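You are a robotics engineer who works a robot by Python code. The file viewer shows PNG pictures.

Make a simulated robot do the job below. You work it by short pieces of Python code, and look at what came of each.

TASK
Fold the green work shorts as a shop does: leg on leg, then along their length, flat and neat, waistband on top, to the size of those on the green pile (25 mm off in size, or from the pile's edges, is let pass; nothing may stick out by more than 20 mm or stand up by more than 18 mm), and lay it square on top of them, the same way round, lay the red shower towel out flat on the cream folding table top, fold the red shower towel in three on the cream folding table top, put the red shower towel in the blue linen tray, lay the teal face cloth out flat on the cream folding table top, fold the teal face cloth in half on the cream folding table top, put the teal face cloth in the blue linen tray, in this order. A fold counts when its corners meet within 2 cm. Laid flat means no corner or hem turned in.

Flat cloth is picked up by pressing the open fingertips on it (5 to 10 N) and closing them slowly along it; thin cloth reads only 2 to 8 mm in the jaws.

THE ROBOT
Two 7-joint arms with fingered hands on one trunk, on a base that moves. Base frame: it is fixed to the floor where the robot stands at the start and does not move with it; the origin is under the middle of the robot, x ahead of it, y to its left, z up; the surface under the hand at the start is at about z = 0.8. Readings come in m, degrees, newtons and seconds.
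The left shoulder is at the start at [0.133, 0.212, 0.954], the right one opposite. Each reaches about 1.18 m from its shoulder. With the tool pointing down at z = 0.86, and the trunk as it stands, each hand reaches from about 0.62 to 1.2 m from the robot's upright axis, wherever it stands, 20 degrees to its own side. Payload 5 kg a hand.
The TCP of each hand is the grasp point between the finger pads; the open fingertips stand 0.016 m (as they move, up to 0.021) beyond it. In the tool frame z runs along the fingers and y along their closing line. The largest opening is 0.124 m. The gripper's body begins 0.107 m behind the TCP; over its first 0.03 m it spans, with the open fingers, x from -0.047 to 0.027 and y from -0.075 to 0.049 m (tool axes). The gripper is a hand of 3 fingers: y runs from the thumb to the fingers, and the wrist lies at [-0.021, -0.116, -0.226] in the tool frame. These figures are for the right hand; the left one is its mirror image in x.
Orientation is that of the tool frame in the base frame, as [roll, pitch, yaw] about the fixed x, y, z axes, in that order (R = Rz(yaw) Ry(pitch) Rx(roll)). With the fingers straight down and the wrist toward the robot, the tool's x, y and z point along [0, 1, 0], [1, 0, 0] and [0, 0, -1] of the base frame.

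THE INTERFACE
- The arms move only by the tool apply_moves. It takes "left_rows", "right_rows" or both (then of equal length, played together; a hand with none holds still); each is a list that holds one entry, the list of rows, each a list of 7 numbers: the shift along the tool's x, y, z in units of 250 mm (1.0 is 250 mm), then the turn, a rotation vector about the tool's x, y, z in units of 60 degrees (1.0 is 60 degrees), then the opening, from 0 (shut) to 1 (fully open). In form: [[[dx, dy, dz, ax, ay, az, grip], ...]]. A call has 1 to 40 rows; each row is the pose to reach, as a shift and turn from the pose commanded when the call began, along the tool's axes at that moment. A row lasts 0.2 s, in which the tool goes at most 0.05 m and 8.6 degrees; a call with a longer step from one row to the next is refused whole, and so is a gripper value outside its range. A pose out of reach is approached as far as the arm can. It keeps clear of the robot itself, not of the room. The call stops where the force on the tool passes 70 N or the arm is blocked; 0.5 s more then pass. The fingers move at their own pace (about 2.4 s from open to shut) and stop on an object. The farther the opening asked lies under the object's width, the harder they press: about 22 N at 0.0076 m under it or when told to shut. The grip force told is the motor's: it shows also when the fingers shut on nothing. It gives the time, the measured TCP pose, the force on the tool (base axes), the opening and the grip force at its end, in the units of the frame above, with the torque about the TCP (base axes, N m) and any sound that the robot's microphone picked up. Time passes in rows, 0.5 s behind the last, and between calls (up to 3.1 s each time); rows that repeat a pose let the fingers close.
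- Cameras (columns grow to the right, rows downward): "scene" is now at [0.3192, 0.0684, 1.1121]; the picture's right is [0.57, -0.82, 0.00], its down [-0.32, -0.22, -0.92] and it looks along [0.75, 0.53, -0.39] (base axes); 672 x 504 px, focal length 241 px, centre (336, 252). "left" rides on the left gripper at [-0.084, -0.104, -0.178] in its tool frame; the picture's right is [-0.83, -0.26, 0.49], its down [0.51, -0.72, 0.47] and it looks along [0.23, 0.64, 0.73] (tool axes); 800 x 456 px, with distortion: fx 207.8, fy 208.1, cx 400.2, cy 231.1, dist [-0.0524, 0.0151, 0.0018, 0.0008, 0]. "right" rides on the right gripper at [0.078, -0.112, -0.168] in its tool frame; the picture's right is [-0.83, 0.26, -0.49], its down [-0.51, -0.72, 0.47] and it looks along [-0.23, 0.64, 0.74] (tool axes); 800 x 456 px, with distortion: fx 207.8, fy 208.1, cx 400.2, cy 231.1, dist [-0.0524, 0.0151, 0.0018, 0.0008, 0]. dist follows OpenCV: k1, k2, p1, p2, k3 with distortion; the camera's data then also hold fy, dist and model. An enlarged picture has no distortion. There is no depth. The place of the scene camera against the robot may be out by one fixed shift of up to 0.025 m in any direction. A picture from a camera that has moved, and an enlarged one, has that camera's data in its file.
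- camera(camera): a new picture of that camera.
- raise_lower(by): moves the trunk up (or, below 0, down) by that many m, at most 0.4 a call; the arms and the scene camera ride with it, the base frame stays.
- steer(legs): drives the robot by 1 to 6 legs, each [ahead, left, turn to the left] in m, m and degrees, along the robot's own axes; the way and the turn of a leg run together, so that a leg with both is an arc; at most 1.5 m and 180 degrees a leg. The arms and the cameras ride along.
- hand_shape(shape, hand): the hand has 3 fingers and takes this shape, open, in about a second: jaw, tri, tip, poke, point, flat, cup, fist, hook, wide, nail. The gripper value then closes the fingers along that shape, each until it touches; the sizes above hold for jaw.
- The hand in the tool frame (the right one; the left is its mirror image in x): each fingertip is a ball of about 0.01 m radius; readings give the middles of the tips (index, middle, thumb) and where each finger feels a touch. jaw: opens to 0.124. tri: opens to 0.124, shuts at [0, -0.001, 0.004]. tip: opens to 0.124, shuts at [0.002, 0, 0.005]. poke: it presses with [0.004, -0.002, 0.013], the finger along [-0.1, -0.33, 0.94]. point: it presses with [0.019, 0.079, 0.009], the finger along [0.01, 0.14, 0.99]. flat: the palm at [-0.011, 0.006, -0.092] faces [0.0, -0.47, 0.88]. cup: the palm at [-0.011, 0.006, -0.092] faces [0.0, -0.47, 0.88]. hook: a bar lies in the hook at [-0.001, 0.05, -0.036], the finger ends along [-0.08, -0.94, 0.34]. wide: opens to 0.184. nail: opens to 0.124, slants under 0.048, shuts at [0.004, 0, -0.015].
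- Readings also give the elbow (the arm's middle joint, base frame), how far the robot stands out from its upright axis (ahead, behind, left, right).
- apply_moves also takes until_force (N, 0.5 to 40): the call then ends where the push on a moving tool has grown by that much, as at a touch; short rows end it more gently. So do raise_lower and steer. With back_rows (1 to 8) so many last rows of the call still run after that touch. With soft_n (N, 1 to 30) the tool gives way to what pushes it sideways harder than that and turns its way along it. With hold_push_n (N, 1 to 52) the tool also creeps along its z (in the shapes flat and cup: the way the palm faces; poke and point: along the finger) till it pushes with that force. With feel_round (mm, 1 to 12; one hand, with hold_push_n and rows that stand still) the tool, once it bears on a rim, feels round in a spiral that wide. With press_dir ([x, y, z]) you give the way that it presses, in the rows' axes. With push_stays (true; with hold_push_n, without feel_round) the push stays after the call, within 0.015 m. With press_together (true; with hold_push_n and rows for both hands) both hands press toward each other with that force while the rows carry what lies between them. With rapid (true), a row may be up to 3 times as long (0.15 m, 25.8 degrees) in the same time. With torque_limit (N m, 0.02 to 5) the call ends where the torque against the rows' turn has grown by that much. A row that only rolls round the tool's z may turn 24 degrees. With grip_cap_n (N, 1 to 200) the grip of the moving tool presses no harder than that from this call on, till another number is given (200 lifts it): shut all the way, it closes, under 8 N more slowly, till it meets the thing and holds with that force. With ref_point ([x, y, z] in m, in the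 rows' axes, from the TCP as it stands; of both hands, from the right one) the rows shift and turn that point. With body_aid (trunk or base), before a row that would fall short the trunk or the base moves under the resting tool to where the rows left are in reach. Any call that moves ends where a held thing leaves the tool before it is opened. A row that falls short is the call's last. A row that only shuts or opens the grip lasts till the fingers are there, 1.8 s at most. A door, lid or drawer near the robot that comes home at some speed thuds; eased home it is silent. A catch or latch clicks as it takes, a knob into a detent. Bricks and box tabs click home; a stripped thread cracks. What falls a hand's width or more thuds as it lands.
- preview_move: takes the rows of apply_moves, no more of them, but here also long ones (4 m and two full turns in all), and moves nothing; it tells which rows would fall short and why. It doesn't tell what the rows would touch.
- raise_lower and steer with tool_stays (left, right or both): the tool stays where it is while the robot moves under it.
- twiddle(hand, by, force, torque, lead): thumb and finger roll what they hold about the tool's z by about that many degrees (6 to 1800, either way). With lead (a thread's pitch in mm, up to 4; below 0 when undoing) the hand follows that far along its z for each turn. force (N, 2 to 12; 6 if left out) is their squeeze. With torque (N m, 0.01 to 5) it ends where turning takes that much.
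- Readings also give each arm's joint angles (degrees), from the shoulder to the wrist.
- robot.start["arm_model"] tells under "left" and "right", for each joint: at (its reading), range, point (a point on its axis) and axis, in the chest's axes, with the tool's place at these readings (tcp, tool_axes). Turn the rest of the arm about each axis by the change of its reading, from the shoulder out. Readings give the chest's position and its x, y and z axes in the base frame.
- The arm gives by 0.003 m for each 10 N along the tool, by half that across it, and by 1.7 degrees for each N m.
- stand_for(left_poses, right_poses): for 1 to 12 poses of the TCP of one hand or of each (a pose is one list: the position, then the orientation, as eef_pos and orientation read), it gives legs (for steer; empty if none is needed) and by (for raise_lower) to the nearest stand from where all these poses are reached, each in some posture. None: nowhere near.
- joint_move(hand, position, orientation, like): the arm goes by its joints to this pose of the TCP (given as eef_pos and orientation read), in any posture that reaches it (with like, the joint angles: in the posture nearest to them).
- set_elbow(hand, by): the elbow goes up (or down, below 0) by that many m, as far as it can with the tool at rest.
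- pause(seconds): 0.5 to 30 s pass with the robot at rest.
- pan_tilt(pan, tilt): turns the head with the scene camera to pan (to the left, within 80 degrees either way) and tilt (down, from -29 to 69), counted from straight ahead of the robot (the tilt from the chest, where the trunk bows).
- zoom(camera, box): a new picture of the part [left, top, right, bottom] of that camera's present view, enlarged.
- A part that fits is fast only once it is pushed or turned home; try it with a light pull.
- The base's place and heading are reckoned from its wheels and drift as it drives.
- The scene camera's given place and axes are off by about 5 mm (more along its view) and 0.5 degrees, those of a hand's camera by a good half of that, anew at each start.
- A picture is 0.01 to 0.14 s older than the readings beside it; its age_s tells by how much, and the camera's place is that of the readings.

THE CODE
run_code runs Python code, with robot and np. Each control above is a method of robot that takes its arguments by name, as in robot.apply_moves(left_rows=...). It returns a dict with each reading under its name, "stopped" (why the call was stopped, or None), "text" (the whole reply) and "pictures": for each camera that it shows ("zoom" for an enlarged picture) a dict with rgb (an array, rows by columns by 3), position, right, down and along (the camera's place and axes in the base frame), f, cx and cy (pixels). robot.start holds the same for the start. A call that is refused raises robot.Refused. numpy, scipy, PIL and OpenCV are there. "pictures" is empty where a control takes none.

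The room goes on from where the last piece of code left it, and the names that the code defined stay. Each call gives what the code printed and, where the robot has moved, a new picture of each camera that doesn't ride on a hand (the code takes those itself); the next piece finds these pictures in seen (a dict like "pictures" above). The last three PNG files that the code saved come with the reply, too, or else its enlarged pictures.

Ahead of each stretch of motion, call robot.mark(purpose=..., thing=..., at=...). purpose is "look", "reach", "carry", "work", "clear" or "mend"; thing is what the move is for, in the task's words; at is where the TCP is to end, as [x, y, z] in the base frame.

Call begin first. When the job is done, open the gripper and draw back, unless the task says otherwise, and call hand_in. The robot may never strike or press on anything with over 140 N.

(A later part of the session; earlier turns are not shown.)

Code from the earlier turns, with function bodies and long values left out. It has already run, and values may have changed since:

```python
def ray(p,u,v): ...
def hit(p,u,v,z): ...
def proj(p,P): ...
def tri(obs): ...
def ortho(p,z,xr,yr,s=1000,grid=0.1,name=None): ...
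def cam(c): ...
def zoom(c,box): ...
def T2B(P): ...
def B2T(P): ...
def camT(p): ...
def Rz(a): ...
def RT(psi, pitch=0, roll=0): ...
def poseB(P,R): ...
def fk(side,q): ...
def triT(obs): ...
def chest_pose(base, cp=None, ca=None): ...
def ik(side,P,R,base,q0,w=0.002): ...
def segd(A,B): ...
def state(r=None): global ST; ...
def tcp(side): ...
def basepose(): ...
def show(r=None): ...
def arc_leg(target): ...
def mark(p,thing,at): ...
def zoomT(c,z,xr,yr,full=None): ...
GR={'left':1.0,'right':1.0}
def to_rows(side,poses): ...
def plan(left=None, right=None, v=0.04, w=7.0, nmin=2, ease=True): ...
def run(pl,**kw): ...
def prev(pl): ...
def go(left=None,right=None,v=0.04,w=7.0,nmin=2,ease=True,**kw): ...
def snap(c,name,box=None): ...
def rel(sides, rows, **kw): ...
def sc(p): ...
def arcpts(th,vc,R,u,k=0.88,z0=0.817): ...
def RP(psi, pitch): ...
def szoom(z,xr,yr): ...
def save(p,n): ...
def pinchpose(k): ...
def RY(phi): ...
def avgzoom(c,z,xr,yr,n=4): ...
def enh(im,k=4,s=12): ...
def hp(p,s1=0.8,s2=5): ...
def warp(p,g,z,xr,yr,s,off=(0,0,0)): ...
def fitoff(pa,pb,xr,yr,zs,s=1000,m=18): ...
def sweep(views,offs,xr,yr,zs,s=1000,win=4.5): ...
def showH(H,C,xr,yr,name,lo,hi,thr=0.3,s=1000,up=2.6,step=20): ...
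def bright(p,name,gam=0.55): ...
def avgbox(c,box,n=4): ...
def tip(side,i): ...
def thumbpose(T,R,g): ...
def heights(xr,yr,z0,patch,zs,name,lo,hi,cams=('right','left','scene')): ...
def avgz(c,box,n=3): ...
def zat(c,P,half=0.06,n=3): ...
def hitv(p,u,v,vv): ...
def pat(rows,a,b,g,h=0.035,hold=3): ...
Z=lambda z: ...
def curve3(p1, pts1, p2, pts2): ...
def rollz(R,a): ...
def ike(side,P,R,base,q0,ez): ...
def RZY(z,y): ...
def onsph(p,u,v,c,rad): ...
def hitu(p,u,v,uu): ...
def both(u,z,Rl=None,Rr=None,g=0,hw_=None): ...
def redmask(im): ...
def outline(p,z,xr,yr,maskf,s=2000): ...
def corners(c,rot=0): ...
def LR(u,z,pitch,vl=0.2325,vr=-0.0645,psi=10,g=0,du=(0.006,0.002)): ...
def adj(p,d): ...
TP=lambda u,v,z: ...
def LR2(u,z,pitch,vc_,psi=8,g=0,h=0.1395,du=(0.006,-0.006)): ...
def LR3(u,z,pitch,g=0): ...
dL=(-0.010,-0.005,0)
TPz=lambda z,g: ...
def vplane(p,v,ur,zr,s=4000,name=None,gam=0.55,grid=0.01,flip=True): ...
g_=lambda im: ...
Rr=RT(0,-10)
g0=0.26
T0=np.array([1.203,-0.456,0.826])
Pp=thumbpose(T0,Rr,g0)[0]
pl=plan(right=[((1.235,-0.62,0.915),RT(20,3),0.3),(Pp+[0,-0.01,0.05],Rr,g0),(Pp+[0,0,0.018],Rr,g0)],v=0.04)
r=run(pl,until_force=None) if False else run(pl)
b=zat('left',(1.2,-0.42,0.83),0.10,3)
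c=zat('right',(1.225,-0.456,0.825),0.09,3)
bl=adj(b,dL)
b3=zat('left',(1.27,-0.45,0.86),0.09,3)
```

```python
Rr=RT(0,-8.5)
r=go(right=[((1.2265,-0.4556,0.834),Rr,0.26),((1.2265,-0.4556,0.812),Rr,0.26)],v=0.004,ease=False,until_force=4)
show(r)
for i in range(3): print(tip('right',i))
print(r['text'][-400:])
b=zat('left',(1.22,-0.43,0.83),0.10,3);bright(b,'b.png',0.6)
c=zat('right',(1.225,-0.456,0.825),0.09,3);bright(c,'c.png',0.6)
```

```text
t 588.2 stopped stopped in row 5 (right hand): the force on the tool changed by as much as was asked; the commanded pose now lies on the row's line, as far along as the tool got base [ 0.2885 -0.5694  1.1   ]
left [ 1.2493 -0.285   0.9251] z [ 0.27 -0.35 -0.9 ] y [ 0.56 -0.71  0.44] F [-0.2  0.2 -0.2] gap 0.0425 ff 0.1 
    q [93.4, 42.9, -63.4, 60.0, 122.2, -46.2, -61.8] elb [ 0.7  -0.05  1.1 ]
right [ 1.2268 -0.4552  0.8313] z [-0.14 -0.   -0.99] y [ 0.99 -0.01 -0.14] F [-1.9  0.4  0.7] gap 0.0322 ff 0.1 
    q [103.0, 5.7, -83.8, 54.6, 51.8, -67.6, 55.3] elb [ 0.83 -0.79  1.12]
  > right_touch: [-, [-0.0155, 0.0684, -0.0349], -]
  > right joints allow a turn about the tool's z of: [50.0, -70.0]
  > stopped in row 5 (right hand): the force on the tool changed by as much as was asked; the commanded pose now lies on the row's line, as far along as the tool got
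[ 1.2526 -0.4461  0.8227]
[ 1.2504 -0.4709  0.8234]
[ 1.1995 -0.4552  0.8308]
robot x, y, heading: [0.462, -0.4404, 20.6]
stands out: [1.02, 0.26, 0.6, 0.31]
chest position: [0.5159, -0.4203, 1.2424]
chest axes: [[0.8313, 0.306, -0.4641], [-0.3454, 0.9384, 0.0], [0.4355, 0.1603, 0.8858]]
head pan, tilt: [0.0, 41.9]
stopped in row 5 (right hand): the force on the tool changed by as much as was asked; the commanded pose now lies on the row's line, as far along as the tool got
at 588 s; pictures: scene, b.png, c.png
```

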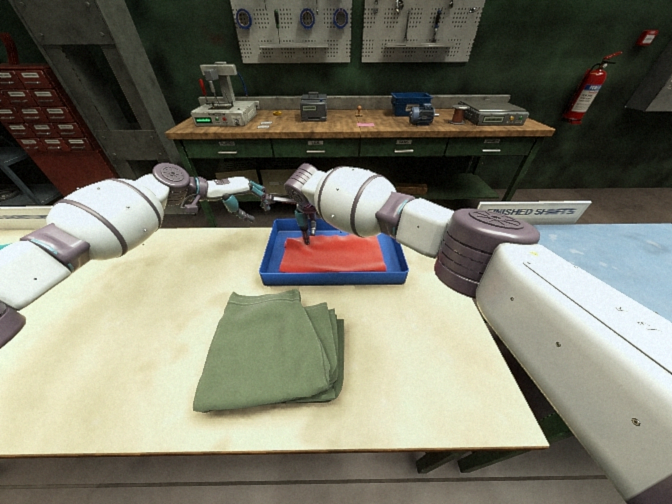

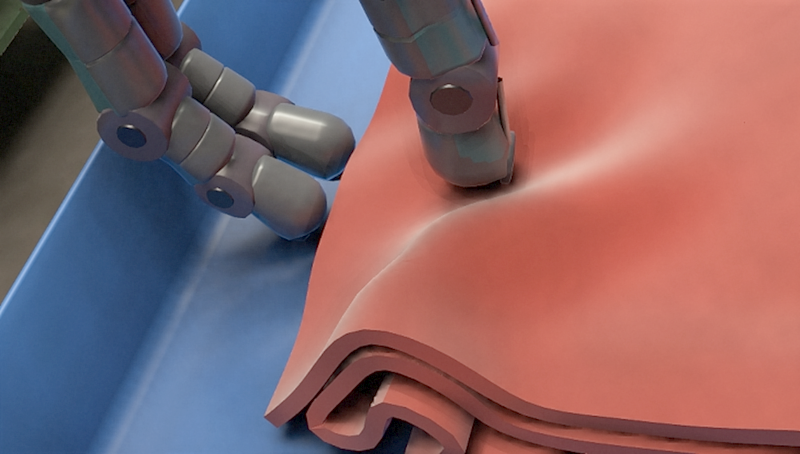

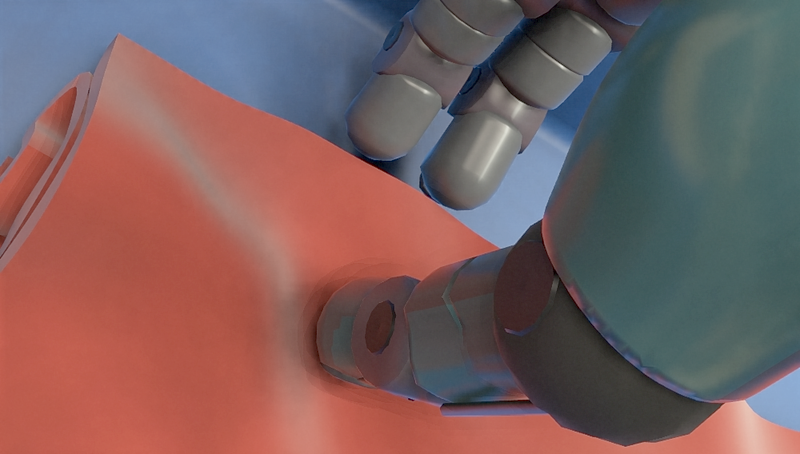

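```python
r=rel(['right'],[((-0.0035,0,-0.001),0.26),((-0.004,0,-0.005),0.26),((-0.004,0,-0.009),0.26),((-0.004,0,-0.013),0.26),((-0.004,0,-0.016),0.26)],until_force=5)
show(r)
for i in range(3): print(tip('right',i))
b=zat('left',(1.21,-0.42,0.825),0.10,3);bright(b,'b.png',0.6)
c=zat('right',(1.225,-0.456,0.825),0.09,3);bright(c,'c.png',0.6)
```

```text
t 589.7 stopped stopped in row 5 (right hand): the force on the tool changed by as much as was asked; the commanded pose now lies on the row's line, as far along as the tool got base [ 0.2885 -0.5694  1.1   ]
left [ 1.2496 -0.2852  0.9249] z [ 0.27 -0.35 -0.9 ] y [ 0.56 -0.71  0.44] F [-0.2  0.2 -0.2] gap 0.0425 ff 0.1 
    q [93.4, 42.9, -63.4, 60.0, 122.2, -46.2, -61.8] elb [ 0.7  -0.05  1.1 ]
right [ 1.2237 -0.4559  0.8236] z [-0.15 -0.   -0.99] y [ 0.99 -0.01 -0.15] F [0.6 0.3 2.6] gap 0.0326 ff 0.1 
    q [102.3, 5.8, -83.5, 54.8, 51.4, -67.7, 55.3] elb [ 0.83 -0.79  1.11]
  > right joints allow a turn about the tool's z of: [50.0, -70.0]
  > stopped in row 5 (right hand): the force on the tool changed by as much as was asked; the commanded pose now lies on the row's line, as far along as the tool got
[ 1.2494 -0.4468  0.8148]
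[ 1.2489 -0.4712  0.8143]
[ 1.1962 -0.4552  0.8245]
at 590 s; pictures: scene, b.png, c.png
```

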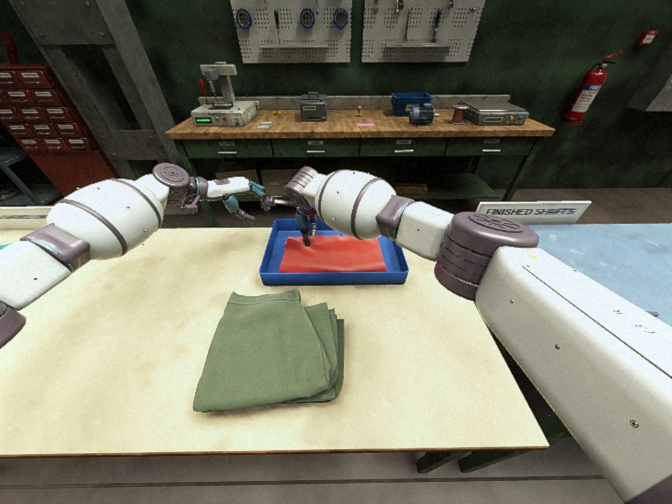

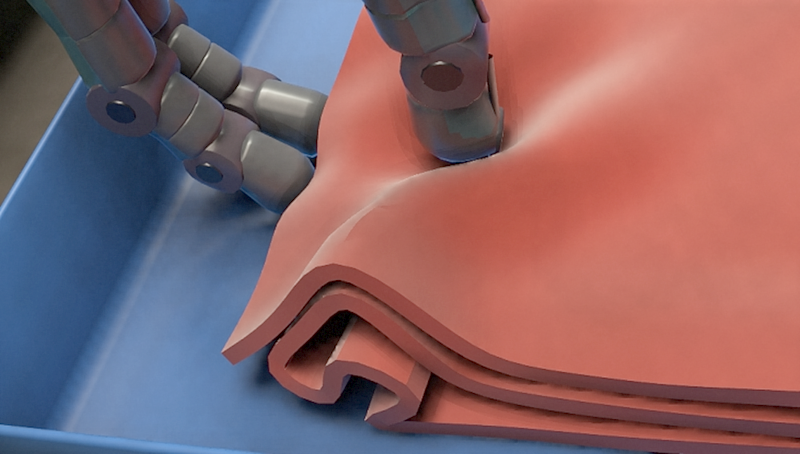

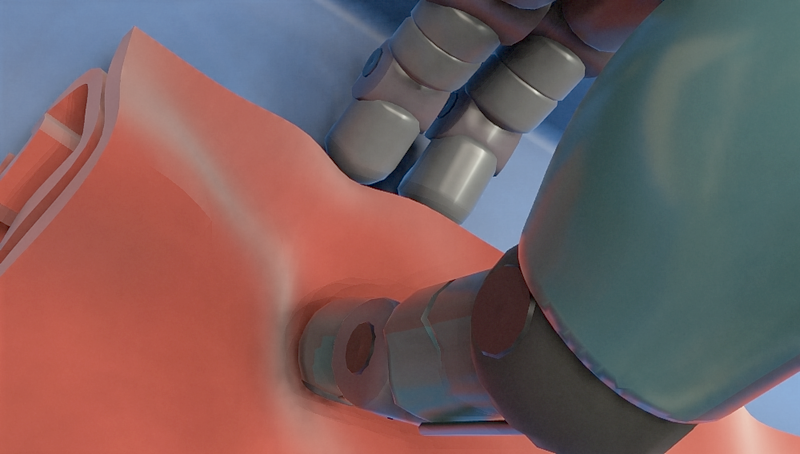

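```python
def scoop_rows(side,steps,press=0.001,psi=0,gmin=0.05):
    # steps: (pitch,g); thumb stays where it is
    P0,R0=tcp(side);g0=GR[side]
    T=P0+R0@np.array([0,-(0.0105+0.061*g0),0.003])-[0,0,press]
    out=[]
    for p,g in steps:
        R=RT(psi,p);out.append((thumbpose(T,R,max(g,gmin))[0],R,g))
    return out
mark('mend','red shower towel',(1.21,-0.456,0.827))
pl={'right':scoop_rows('right',[(-9,0.22),(-10,0.18),(-10,0.145),(-5,0.12),(1,0.10),(1,0.10)])}
r=run(pl);show(r)
for i in range(3): print(tip('right',i))
b=zat('left',(1.21,-0.42,0.825),0.10,3);bright(b,'b.png',0.6)
c=zat('right',(1.215,-0.456,0.825),0.09,3);bright(c,'c.png',0.6)
```

```text
t 591.5 stopped None base [ 0.2885 -0.5694  1.1   ]
left [ 1.2496 -0.285   0.925 ] z [ 0.27 -0.35 -0.9 ] y [ 0.56 -0.71  0.44] F [ 0.   0.3 -0.2] gap 0.0425 ff 0.1 
    q [93.4, 42.9, -63.4, 60.0, 122.2, -46.2, -61.8] elb [ 0.7  -0.05  1.1 ]
right [ 1.2133 -0.4563  0.8268] z [ 0.02 -0.   -1.  ] y [ 1.   -0.    0.02] F [0.9 0.  2.7] gap 0.0134 ff 9.4 
    q [101.2, 10.5, -85.8, 66.6, 40.2, -66.1, 66.2] elb [ 0.83 -0.83  1.1 ]
  > right joints allow a turn about the tool's z of: [70.0, -90.0]
[ 1.2274 -0.448   0.8234]
[ 1.2269 -0.4711  0.8231]
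[ 1.2031 -0.4552  0.8252]
at 591 s; pictures: scene, b.png, c.png
```

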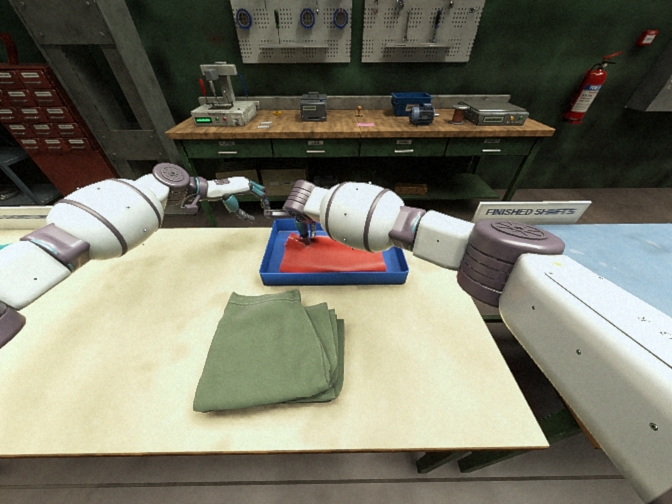

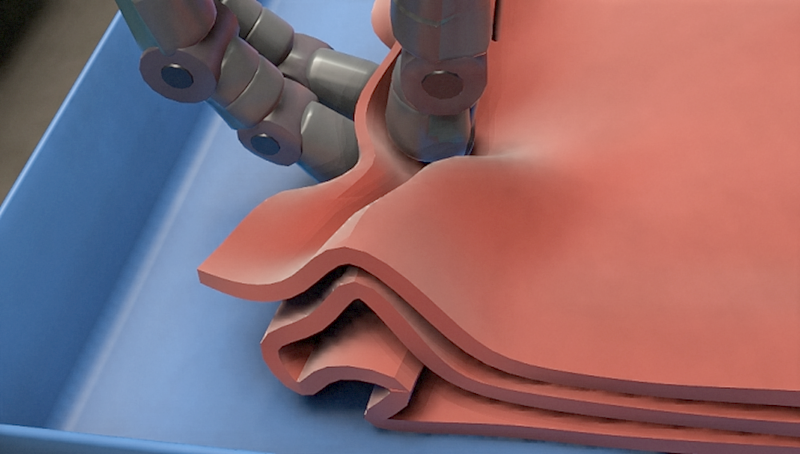

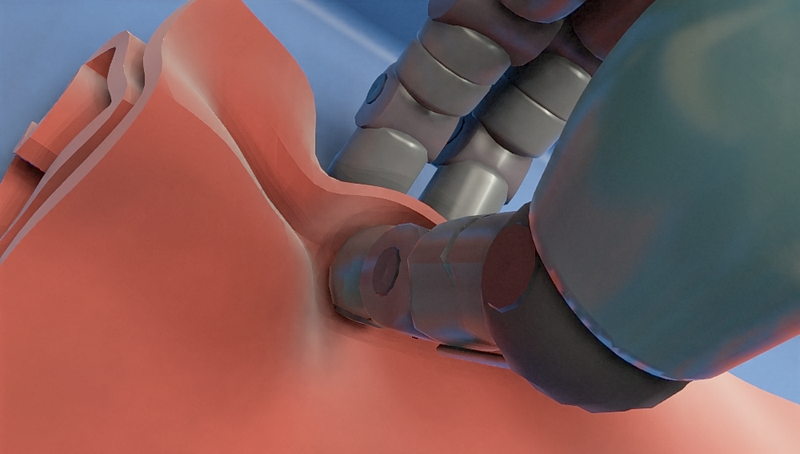

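```python
mark('mend','red shower towel',(1.213,-0.456,0.865))
r=rel(['right'],[((0,0,0),0.04),((0,0,0.001),0.0),((0,0,0.006),0.0),((0,0,0.015),0.0),((0,0,0.027),0.0),((0,0,0.038),0.0)])
show(r)
b=zat('left',(1.19,-0.41,0.835),0.12,3);bright(b,'b.png',0.6)
c=zat('right',(1.215,-0.44,0.85),0.11,3);bright(c,'c.png',0.6)
```

```text
t 593.2 stopped None base [ 0.2885 -0.5694  1.1   ]
left [ 1.2497 -0.2852  0.9249] z [ 0.27 -0.35 -0.9 ] y [ 0.56 -0.71  0.44] F [-0.1  0.3 -0.4] gap 0.0425 ff 0.1 
    q [93.4, 42.9, -63.4, 60.0, 122.2, -46.2, -61.8] elb [ 0.7  -0.05  1.1 ]
right [ 1.2129 -0.4564  0.8632] z [ 0.02 -0.   -1.  ] y [ 1.   -0.    0.02] F [-0.4 -0.3 -0.5] gap 0.0071 ff 21.8 
    q [103.6, 11.2, -85.3, 68.6, 42.3, -68.4, 65.8] elb [ 0.83 -0.83  1.12]
  > right joints allow a turn about the tool's z of: [80.0, -100.0]
at 593 s; pictures: scene, b.png, c.png
```

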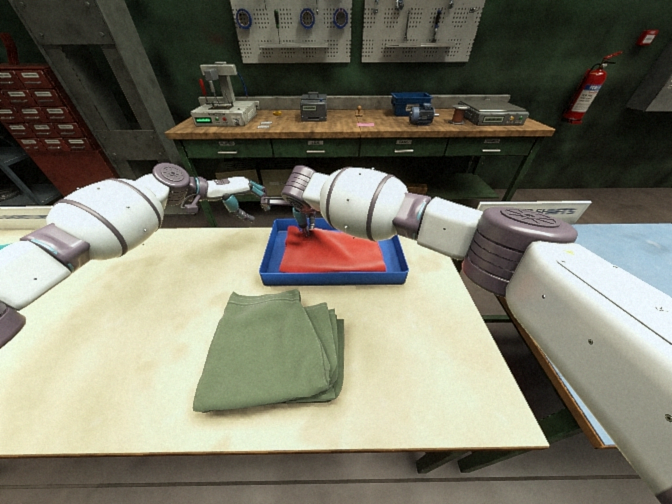

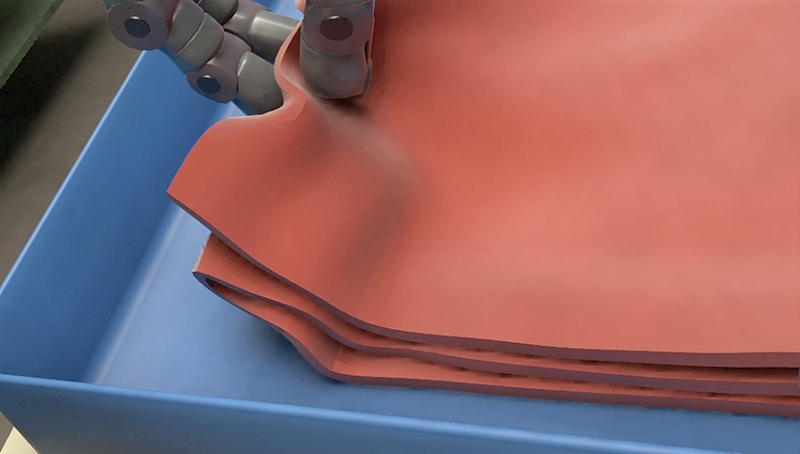

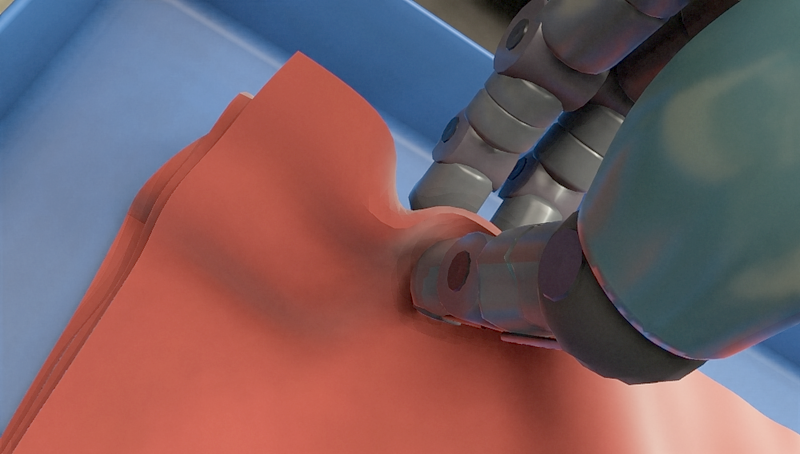

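```python
b=zat('left',(1.15,-0.39,0.825),0.15,3);bright(b,'b.png',0.6)
vplane(adj(b,dL),-0.383,(1.03,1.28),(0.785,0.89),name='d.png')
a=zat('scene',(1.15,-0.55,0.82),0.26);bright(a,'a.png',0.7)
```

```text
at 593 s; pictures: b.png, d.png, a.png
```

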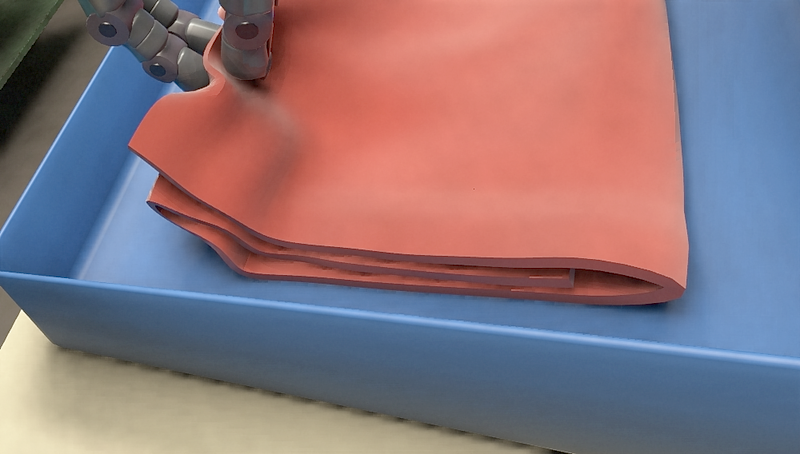

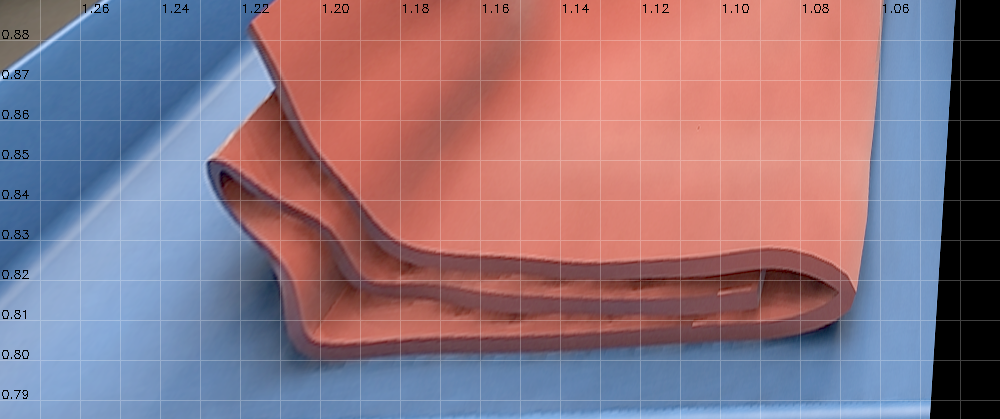

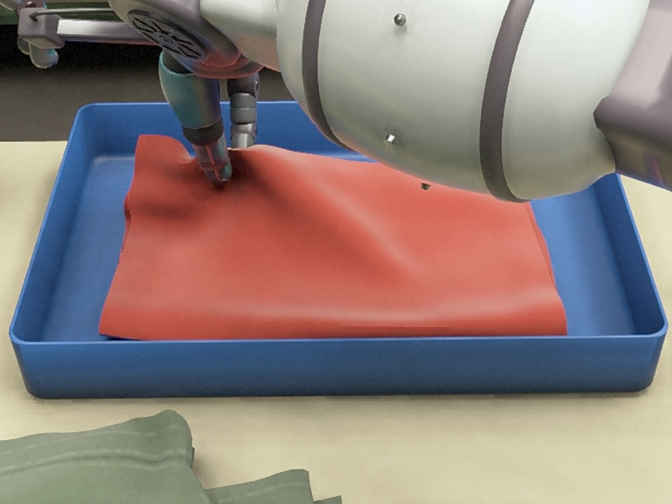

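```python
mark('clear','red shower towel',(1.235,-0.45,0.885))
Rr=RT(0,-6)
r=go(right=[((1.220,-0.456,0.850),Rr,0.0)],v=0.008)
r=rel(['right'],[((0.001,0,0),0.12),((0.004,0,0),0.22),((0.008,0,0.001),0.32),((0.013,0,0.003),0.42),((0.017,0,0.008),0.45),((0.019,0,0.02),0.45),((0.017,0.003,0.035),0.45)])
show(r)
b=zat('left',(1.15,-0.39,0.825),0.15,3);bright(b,'b.png',0.6)
vplane(adj(b,dL),-0.383,(1.03,1.28),(0.785,0.89),name='d.png')
c=zat('right',(1.215,-0.45,0.82),0.13,3);bright(c,'c.png',0.6)
```

```text
t 596.5 stopped None base [ 0.2884 -0.5694  1.1   ]
left [ 1.2493 -0.2851  0.9247] z [ 0.27 -0.35 -0.9 ] y [ 0.56 -0.71  0.44] F [-0.3  0.2 -0.2] gap 0.0425 ff 0.0 
    q [93.3, 42.9, -63.4, 59.9, 122.2, -46.2, -61.9] elb [ 0.7  -0.05  1.1 ]
right [ 1.237  -0.4524  0.8855] z [-0.1 -0.  -1. ] y [ 1.    0.01 -0.1 ] F [-0.1  0.  -0.2] gap 0.053 ff 0.0 
    q [105.9, 6.4, -82.7, 56.8, 51.7, -69.3, 55.2] elb [ 0.84 -0.79  1.14]
  > right joints allow a turn about the tool's z of: [50.0, -70.0]
at 596 s; pictures: scene, b.png, d.png, c.png
```

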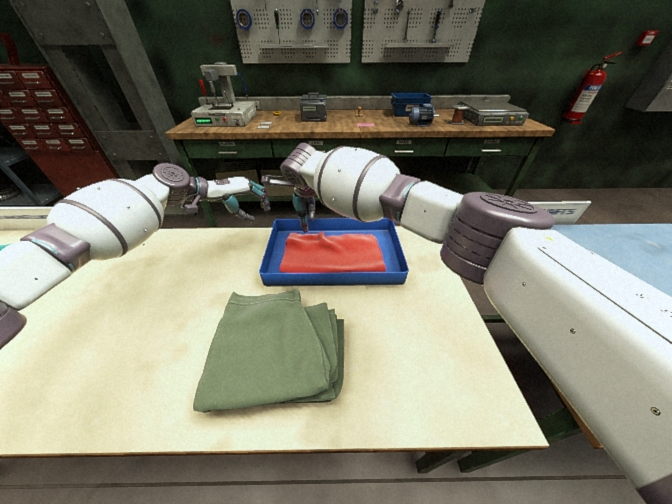

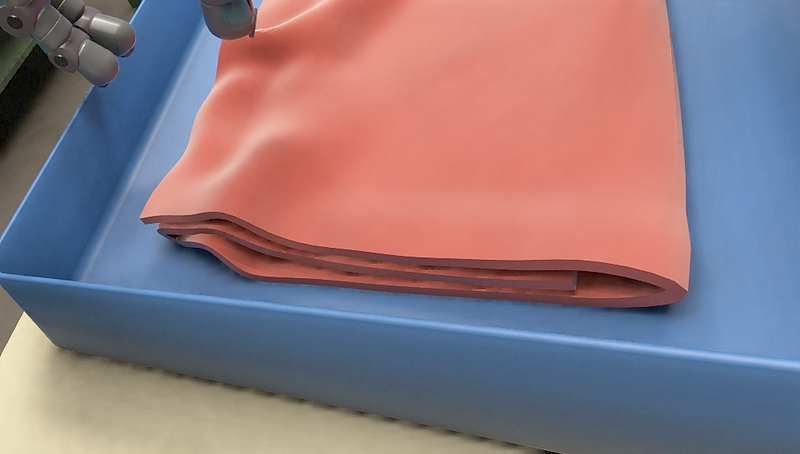

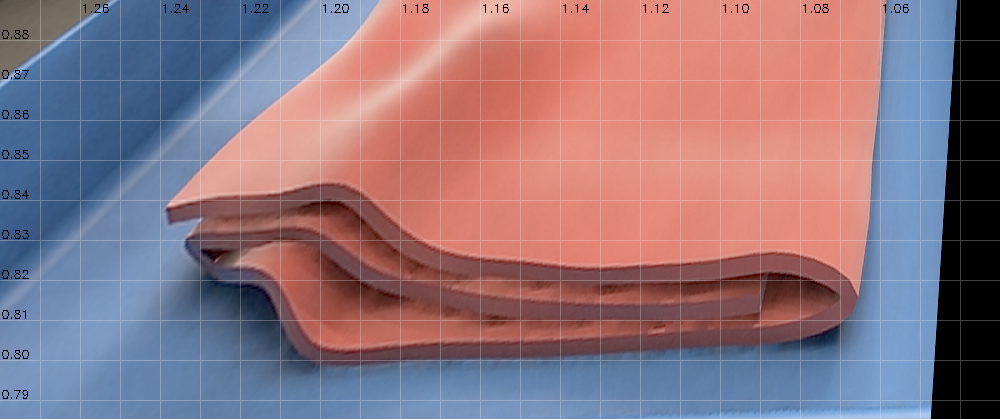

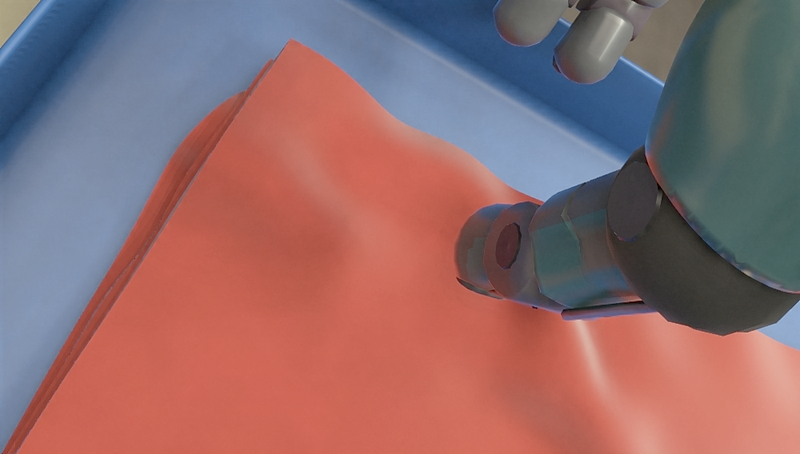

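```python
a=zat('scene',(1.17,-0.52,0.82),0.2);bright(a,'a.png',0.7)
b=zat('left',(1.2,-0.5,0.825),0.15,3);bright(b,'b.png',0.6)
c=zat('right',(1.2,-0.5,0.82),0.22,3);bright(c,'c.png',0.6)
```

```text
at 596 s; pictures: a.png, b.png, c.png
```

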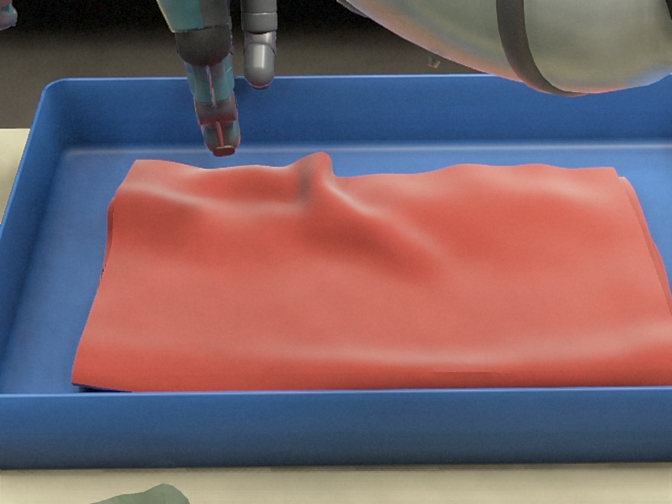

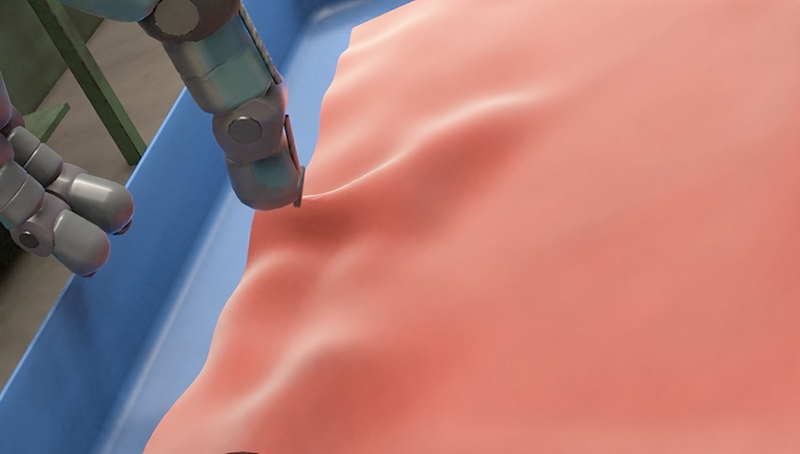

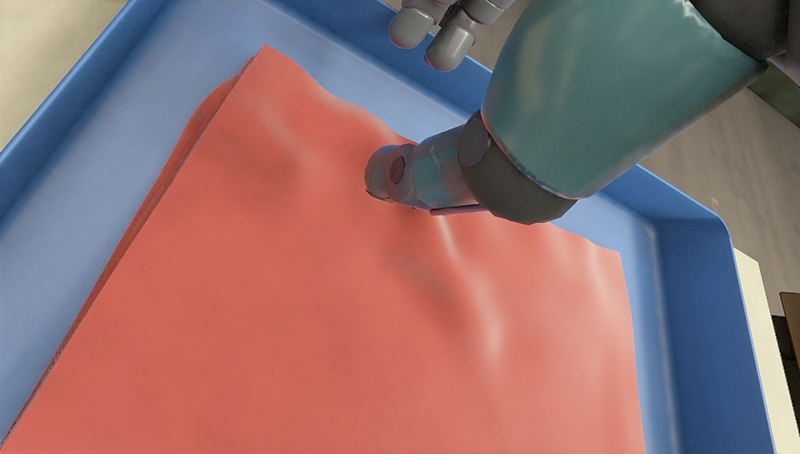

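```python
Rt=RT(0,16);g=0.33
T=np.array([1.208,-0.412,0.828])
mark('mend','red shower towel',thumbpose(T,Rt,g)[0])
r=go(right=[thumbpose(T+[0,-0.004,0.035],Rt,g),thumbpose(T+[0,0,0.010],Rt,g)],v=0.02)
r=rel(['right'],[((0,0,-0.004*k),g) for k in range(1,6)],until_force=2.0)
show(r);print(tip('right',2))
b=zat('left',(1.15,-0.39,0.825),0.15,3);bright(b,'b.png',0.6)
vplane(adj(b,dL),-0.383,(1.03,1.28),(0.785,0.89),name='d.png')
a=zat('scene',(1.17,-0.55,0.82),0.22);bright(a,'a.png',0.7)
```

```text
t 599.4 stopped stopped in row 4 (right hand): the force on the tool changed by as much as was asked; the commanded pose now lies on the row's line, as far along as the tool got base [ 0.2885 -0.5694  1.1   ]
left [ 1.2496 -0.2851  0.9247] z [ 0.27 -0.35 -0.9 ] y [ 0.56 -0.71  0.44] F [ 0.   0.4 -0.4] gap 0.0425 ff 0.3 
    q [93.4, 42.9, -63.4, 60.0, 122.2, -46.2, -61.8] elb [ 0.7  -0.05  1.09]
right [ 1.2365 -0.4125  0.841 ] z [ 0.27  0.   -0.96] y [0.96 0.   0.27] F [-0.1  0.1  1.4] gap 0.0407 ff 0.0 
    q [101.0, 7.5, -89.6, 67.5, 23.1, -62.7, 78.7] elb [ 0.83 -0.8   1.1 ]
  > right joints allow a turn about the tool's z of: [70.0, -50.0]
  > stopped in row 4 (right hand): the force on the tool changed by as much as was asked; the commanded pose now lies on the row's line, as far along as the tool got
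[ 1.2073 -0.4125  0.8288]
at 600 s; pictures: scene, b.png, d.png, a.png
```

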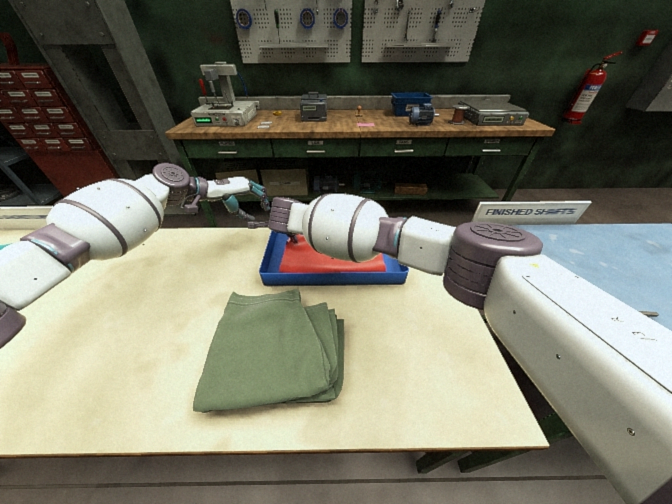

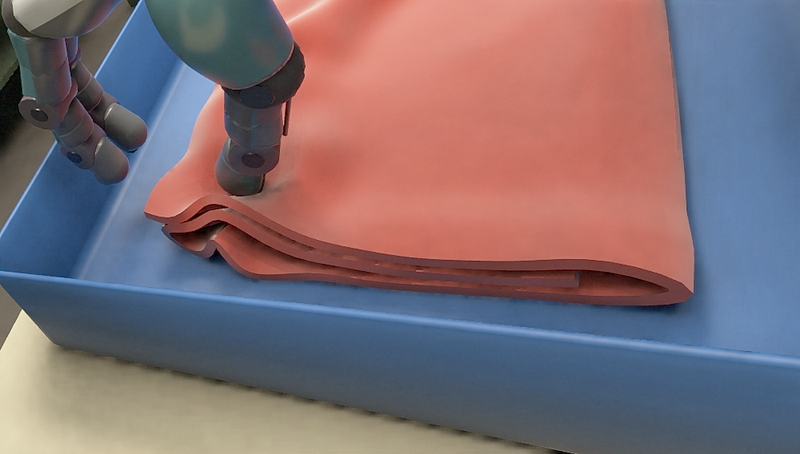

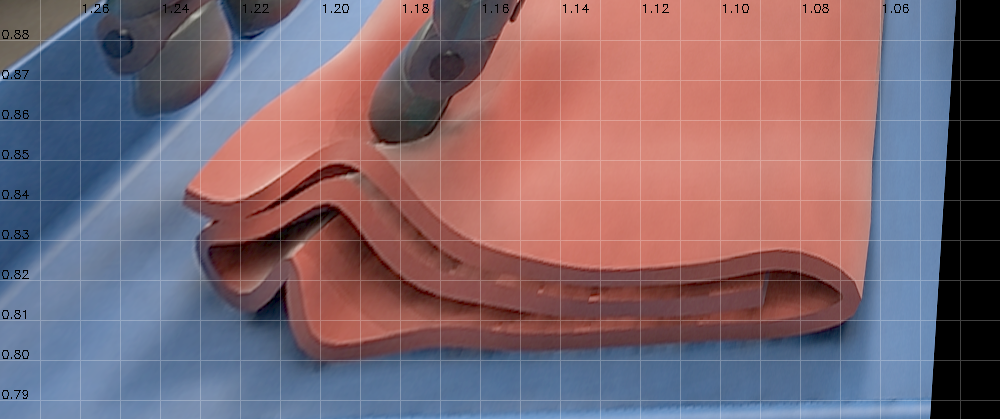

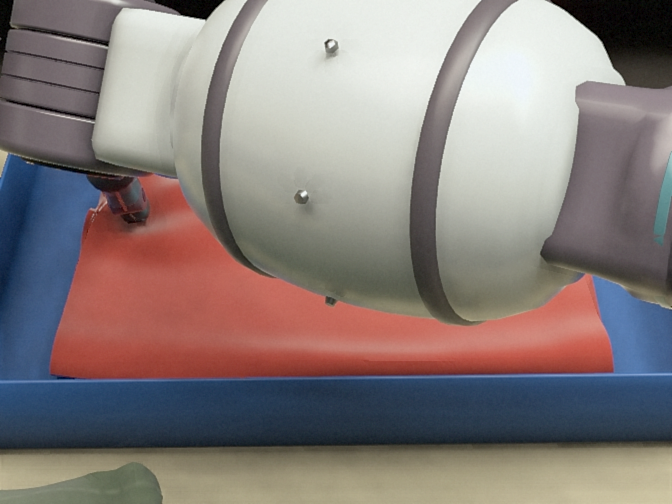

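```python
mark('mend','red shower towel',tcp('right')[0]+[0.018,0.01,-0.001])
r=rel(['right'],[((0.001,0,0.005),g),((0.005,0.002,0.007),g),((0.010,0.005,0.006),g),((0.015,0.008,0.003),g),((0.018,0.010,0.0),g)])
show(r);print(tip('right',2))
b=zat('left',(1.17,-0.39,0.825),0.15,3);bright(b,'b.png',0.6)
vplane(adj(b,dL),-0.383,(1.03,1.28),(0.785,0.89),name='d.png')
```

```text
t 601.0 stopped None base [ 0.2884 -0.5694  1.1   ]
left [ 1.2487 -0.2855  0.9259] z [ 0.27 -0.35 -0.9 ] y [ 0.56 -0.71  0.44] F [-0.3  0.3 -0.3] gap 0.0425 ff 0.0 
    q [93.4, 42.9, -63.4, 60.0, 122.2, -46.2, -61.8] elb [ 0.7  -0.05  1.09]
right [ 1.2536 -0.4019  0.845 ] z [ 0.29 -0.   -0.96] y [ 0.96 -0.    0.29] F [-5.6 -2.6  6. ] gap 0.0404 ff 0.1 
    q [101.1, 4.9, -89.0, 62.6, 23.0, -61.0, 77.5] elb [ 0.83 -0.78  1.1 ]
  > right_touch: [-, [-0.016, 0.0462, 0.0024], -]
  > right joints allow a turn about the tool's z of: [60.0, -50.0]
[ 1.2246 -0.4017  0.8325]
at 601 s; pictures: scene, b.png, d.png
```

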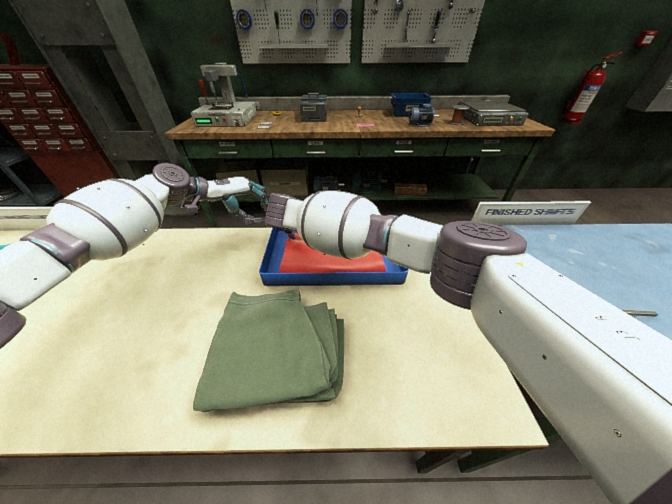

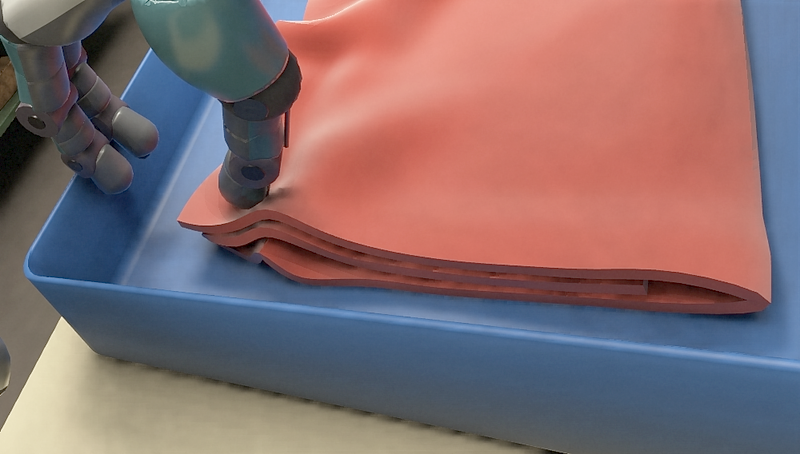

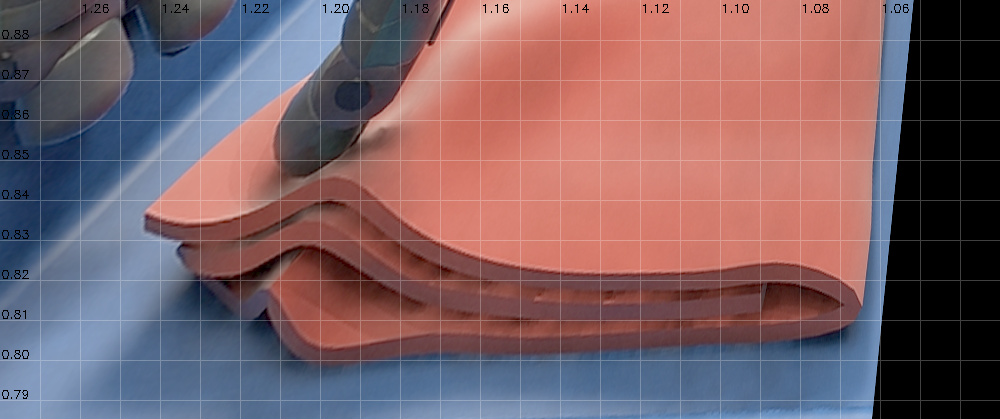

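```python
T=np.array([1.125,-0.405,0.826])
mark('mend','red shower towel',thumbpose(T+[0,0,0.018],Rt,g)[0])
P=tcp('right')[0]
r=go(right=[(P+[-0.002,0,0.012],Rt,g),(P+[-0.015,0,0.028],Rt,g),thumbpose(T+[0.02,0,0.032],Rt,g),thumbpose(T+[0,0,0.018],Rt,g)],v=0.025)
show(r);print(tip('right',2))
b=zat('left',(1.17,-0.39,0.825),0.15,3);bright(b,'b.png',0.6)
vplane(adj(b,dL),-0.383,(1.03,1.28),(0.785,0.89),name='d.png')
c=zat('right',(1.17,-0.45,0.82),0.2,3);bright(c,'c.png',0.6)
```

```text
t 602.9 stopped None base [ 0.2885 -0.5694  1.1   ]
left [ 1.2496 -0.2853  0.9254] z [ 0.27 -0.35 -0.9 ] y [ 0.56 -0.71  0.44] F [-0.2  0.4 -0.3] gap 0.0425 ff 0.0 
    q [93.5, 43.0, -63.4, 60.1, 122.2, -46.2, -61.7] elb [ 0.7  -0.05  1.09]
right [ 1.1552 -0.4055  0.8523] z [ 0.27  0.   -0.96] y [0.96 0.   0.27] F [ 0.   0.1 -0.1] gap 0.041 ff 0.2 
    q [100.7, 11.8, -90.4, 83.2, 21.3, -72.8, 84.0] elb [ 0.82 -0.84  1.09]
  > right joints allow a turn about the tool's z of: [120.0, -60.0]
[ 1.126  -0.4055  0.8403]
at 603 s; pictures: scene, b.png, d.png, c.png
```

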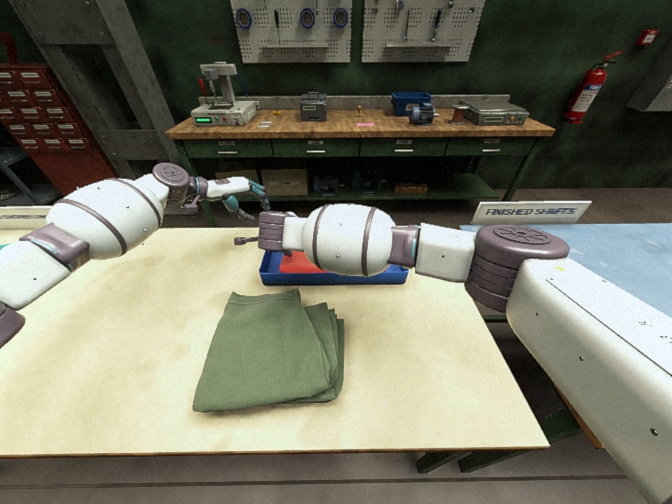

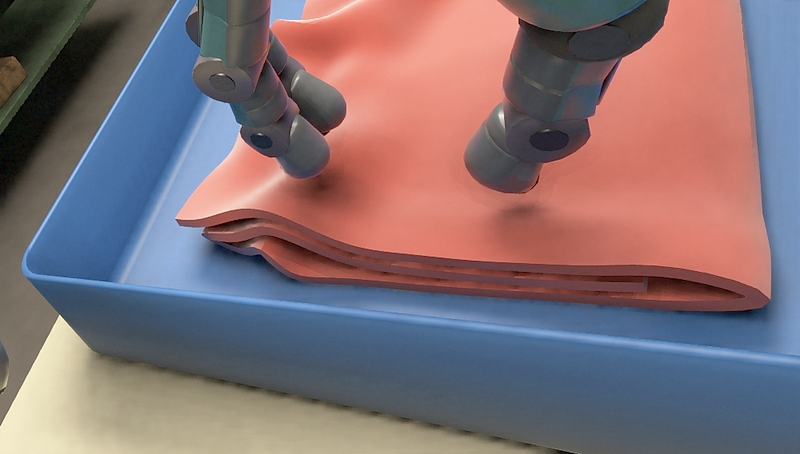

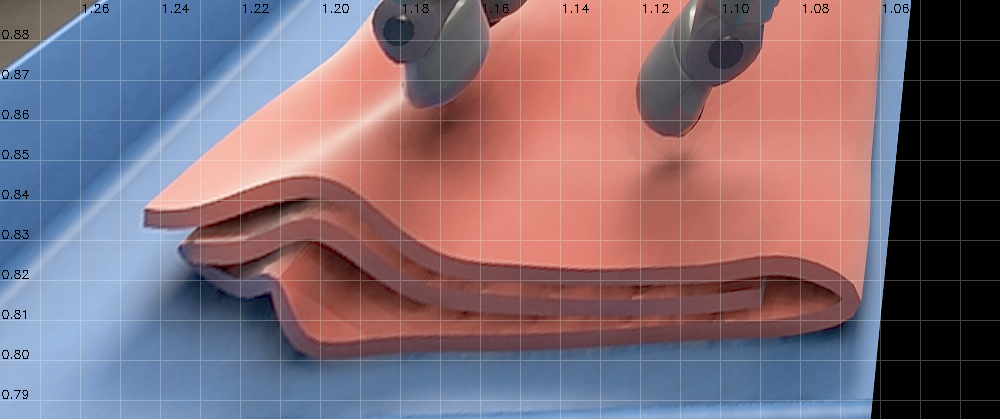

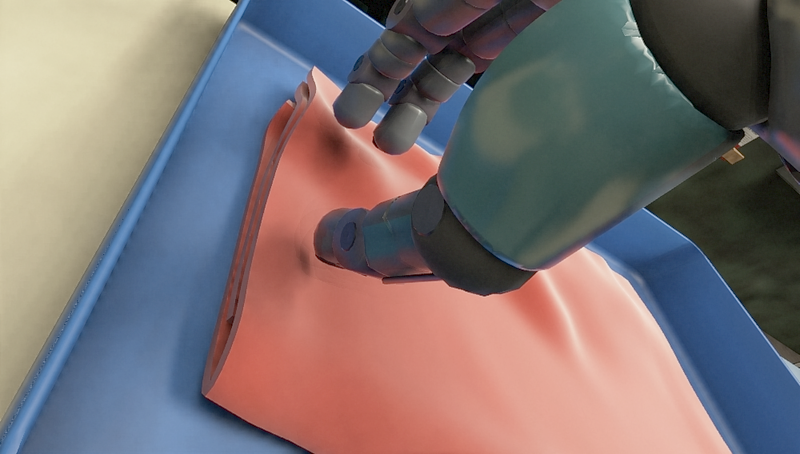

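```python
c=zat('right',(1.16,-0.385,0.82),0.13,5);bright(c,'c.png',0.5)
b=zat('left',(1.16,-0.385,0.82),0.13,5);bright(b,'b.png',0.5)
```

```text
at 603 s; pictures: c.png, b.png
```

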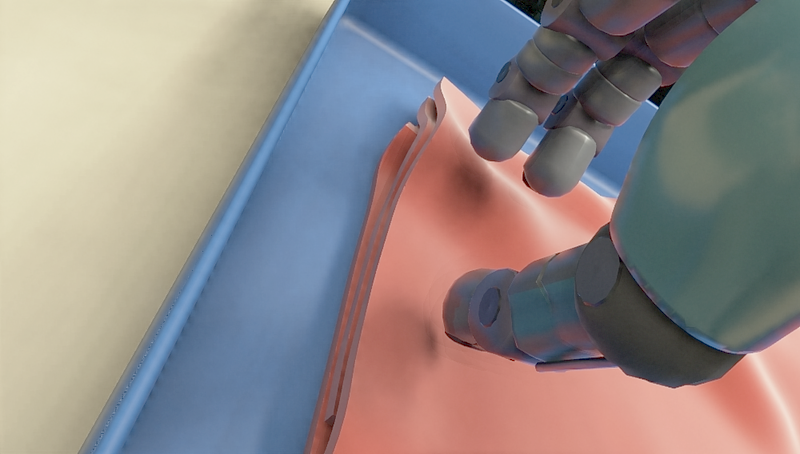

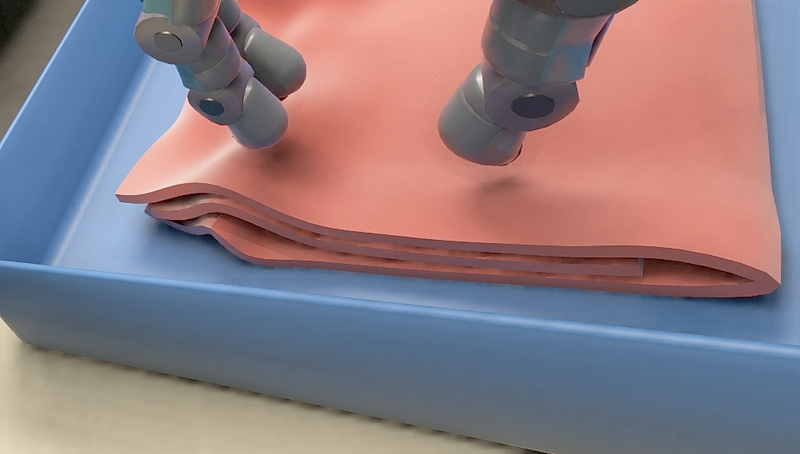

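```python
bl=adj(b,(-0.009,-0.001,-0.003));cr=c
print('top corner',tri([(bl,116,195),(cr,443,77)]))
print('E',tri([(bl,145,208),(cr,430,98)]))
print('C',tri([(bl,213,232),(cr,408,123)]))
print('inner corner',tri([(bl,643,259),(cr,331,414)]))
top=curve3(bl,[(116,198),(160,197),(205,187),(260,206),(330,231),(450,244),(560,249),(640,251)],cr,[(443,77),(440,90),(443,105),(432,128),(405,172),(385,225),(366,295),(349,370),(338,440)])
print(np.array(top))
inn=curve3(bl,[(150,209),(185,207),(215,201),(260,222),(320,242),(450,256),(560,263),(640,268)],cr,[(430,98),(419,112),(420,127),(402,162),(385,205),(366,265),(347,335),(331,414)])
print(np.array(inn))
bot=curve3(bl,[(150,215),(190,232),(213,235),(255,262),(320,268),(450,277),(560,284),(640,288)],cr,[(430,98),(420,128),(408,123),(385,155),(374,185),(355,260),(330,360),(307,450)])
print(np.array(bot))
for L in(top,inn,bot): print(np.linalg.norm(np.diff(np.array(L),axis=0),axis=1).sum())
print('near fold',hitv(bl,780,283,-0.378))
```

```text
top corner (array([ 1.2543, -0.387 ,  0.8243]), [0.0002, 0.0002])
E (array([ 1.2429, -0.3858,  0.8182]), [0.0001, 0.0001])
C (array([ 1.2074, -0.3754,  0.8227]), [0.0018, 0.0018])
inner corner (array([ 1.0891, -0.3765,  0.8219]), [0.0007, 0.0007])
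[[ 1.2588 -0.3896  0.8188]
 [ 1.2389 -0.3922  0.8173]
 [ 1.2065 -0.3833  0.8354]
 [ 1.1877 -0.3809  0.8291]
 [ 1.1681 -0.3807  0.8182]
 [ 1.1335 -0.3805  0.8159]
 [ 1.1067 -0.3805  0.8172]
 [ 1.0901 -0.382   0.8168]]
[[ 1.2401 -0.3851  0.8185]
 [ 1.2167 -0.3793  0.8285]
 [ 1.198  -0.3747  0.8386]
 [ 1.19   -0.3791  0.8226]
 [ 1.1737 -0.3806  0.8117]
 [ 1.1348 -0.3796  0.8113]
 [ 1.1079 -0.3802  0.8114]
 [ 1.0908 -0.3774  0.8179]]
[[ 1.2464 -0.3888  0.8098]
 [ 1.2237 -0.3807  0.8114]
 [ 1.2114 -0.3778  0.8148]
 [ 1.2026 -0.3792  0.7982]
 [ 1.1784 -0.3792  0.7988]
 [ 1.1381 -0.38    0.8   ]
 [ 1.1101 -0.3803  0.8014]
 [ 1.0925 -0.3801  0.8033]]
0.17887127245433698
0.17026137863767873
0.16635514106662258
near fold [ 1.0657 -0.378   0.8135]
at 603 s; pictures: none, as the robot has not moved
```

```python
mark('mend','red shower towel',tcp('right')[0]+[-0.02,0,-0.016])
r=rel(['right'],[((0,0,-0.005*k),g) for k in range(1,6)],until_force=3.0)
print(tip('right',2),B2T(r['right_force']))
r=rel(['right'],[((-0.004*k,0,0),g) for k in range(1,6)],hold_push_n=3.5)
show(r);print(tip('right',2))
b=zat('left',(1.15,-0.39,0.825),0.15,3);bright(b,'b.png',0.6)
vplane(adj(b,dL),-0.383,(1.03,1.28),(0.785,0.89),name='d.png')
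```

```text
[ 1.1264 -0.4049  0.8227] [-0.3221 -0.3103  2.4   ]
t 606.0 stopped None base [ 0.2885 -0.5694  1.1   ]
left [ 1.2496 -0.2851  0.9247] z [ 0.27 -0.35 -0.9 ] y [ 0.56 -0.71  0.44] F [-0.1  0.3 -0.2] gap 0.0425 ff 0.1 
    q [93.5, 43.0, -63.4, 60.1, 122.2, -46.2, -61.7] elb [ 0.7  -0.05  1.09]
right [ 1.137  -0.4058  0.8315] z [ 0.27  0.   -0.96] y [0.96 0.   0.27] F [4.2 0.3 5.2] gap 0.0406 ff 0.0 
    q [98.3, 12.3, -90.3, 85.1, 18.8, -74.0, 85.2] elb [ 0.82 -0.84  1.07]
  > right joints allow a turn about the tool's z of: [130.0, -60.0]
[ 1.111  -0.405   0.8211]
at 606 s; pictures: scene, b.png, d.png
```

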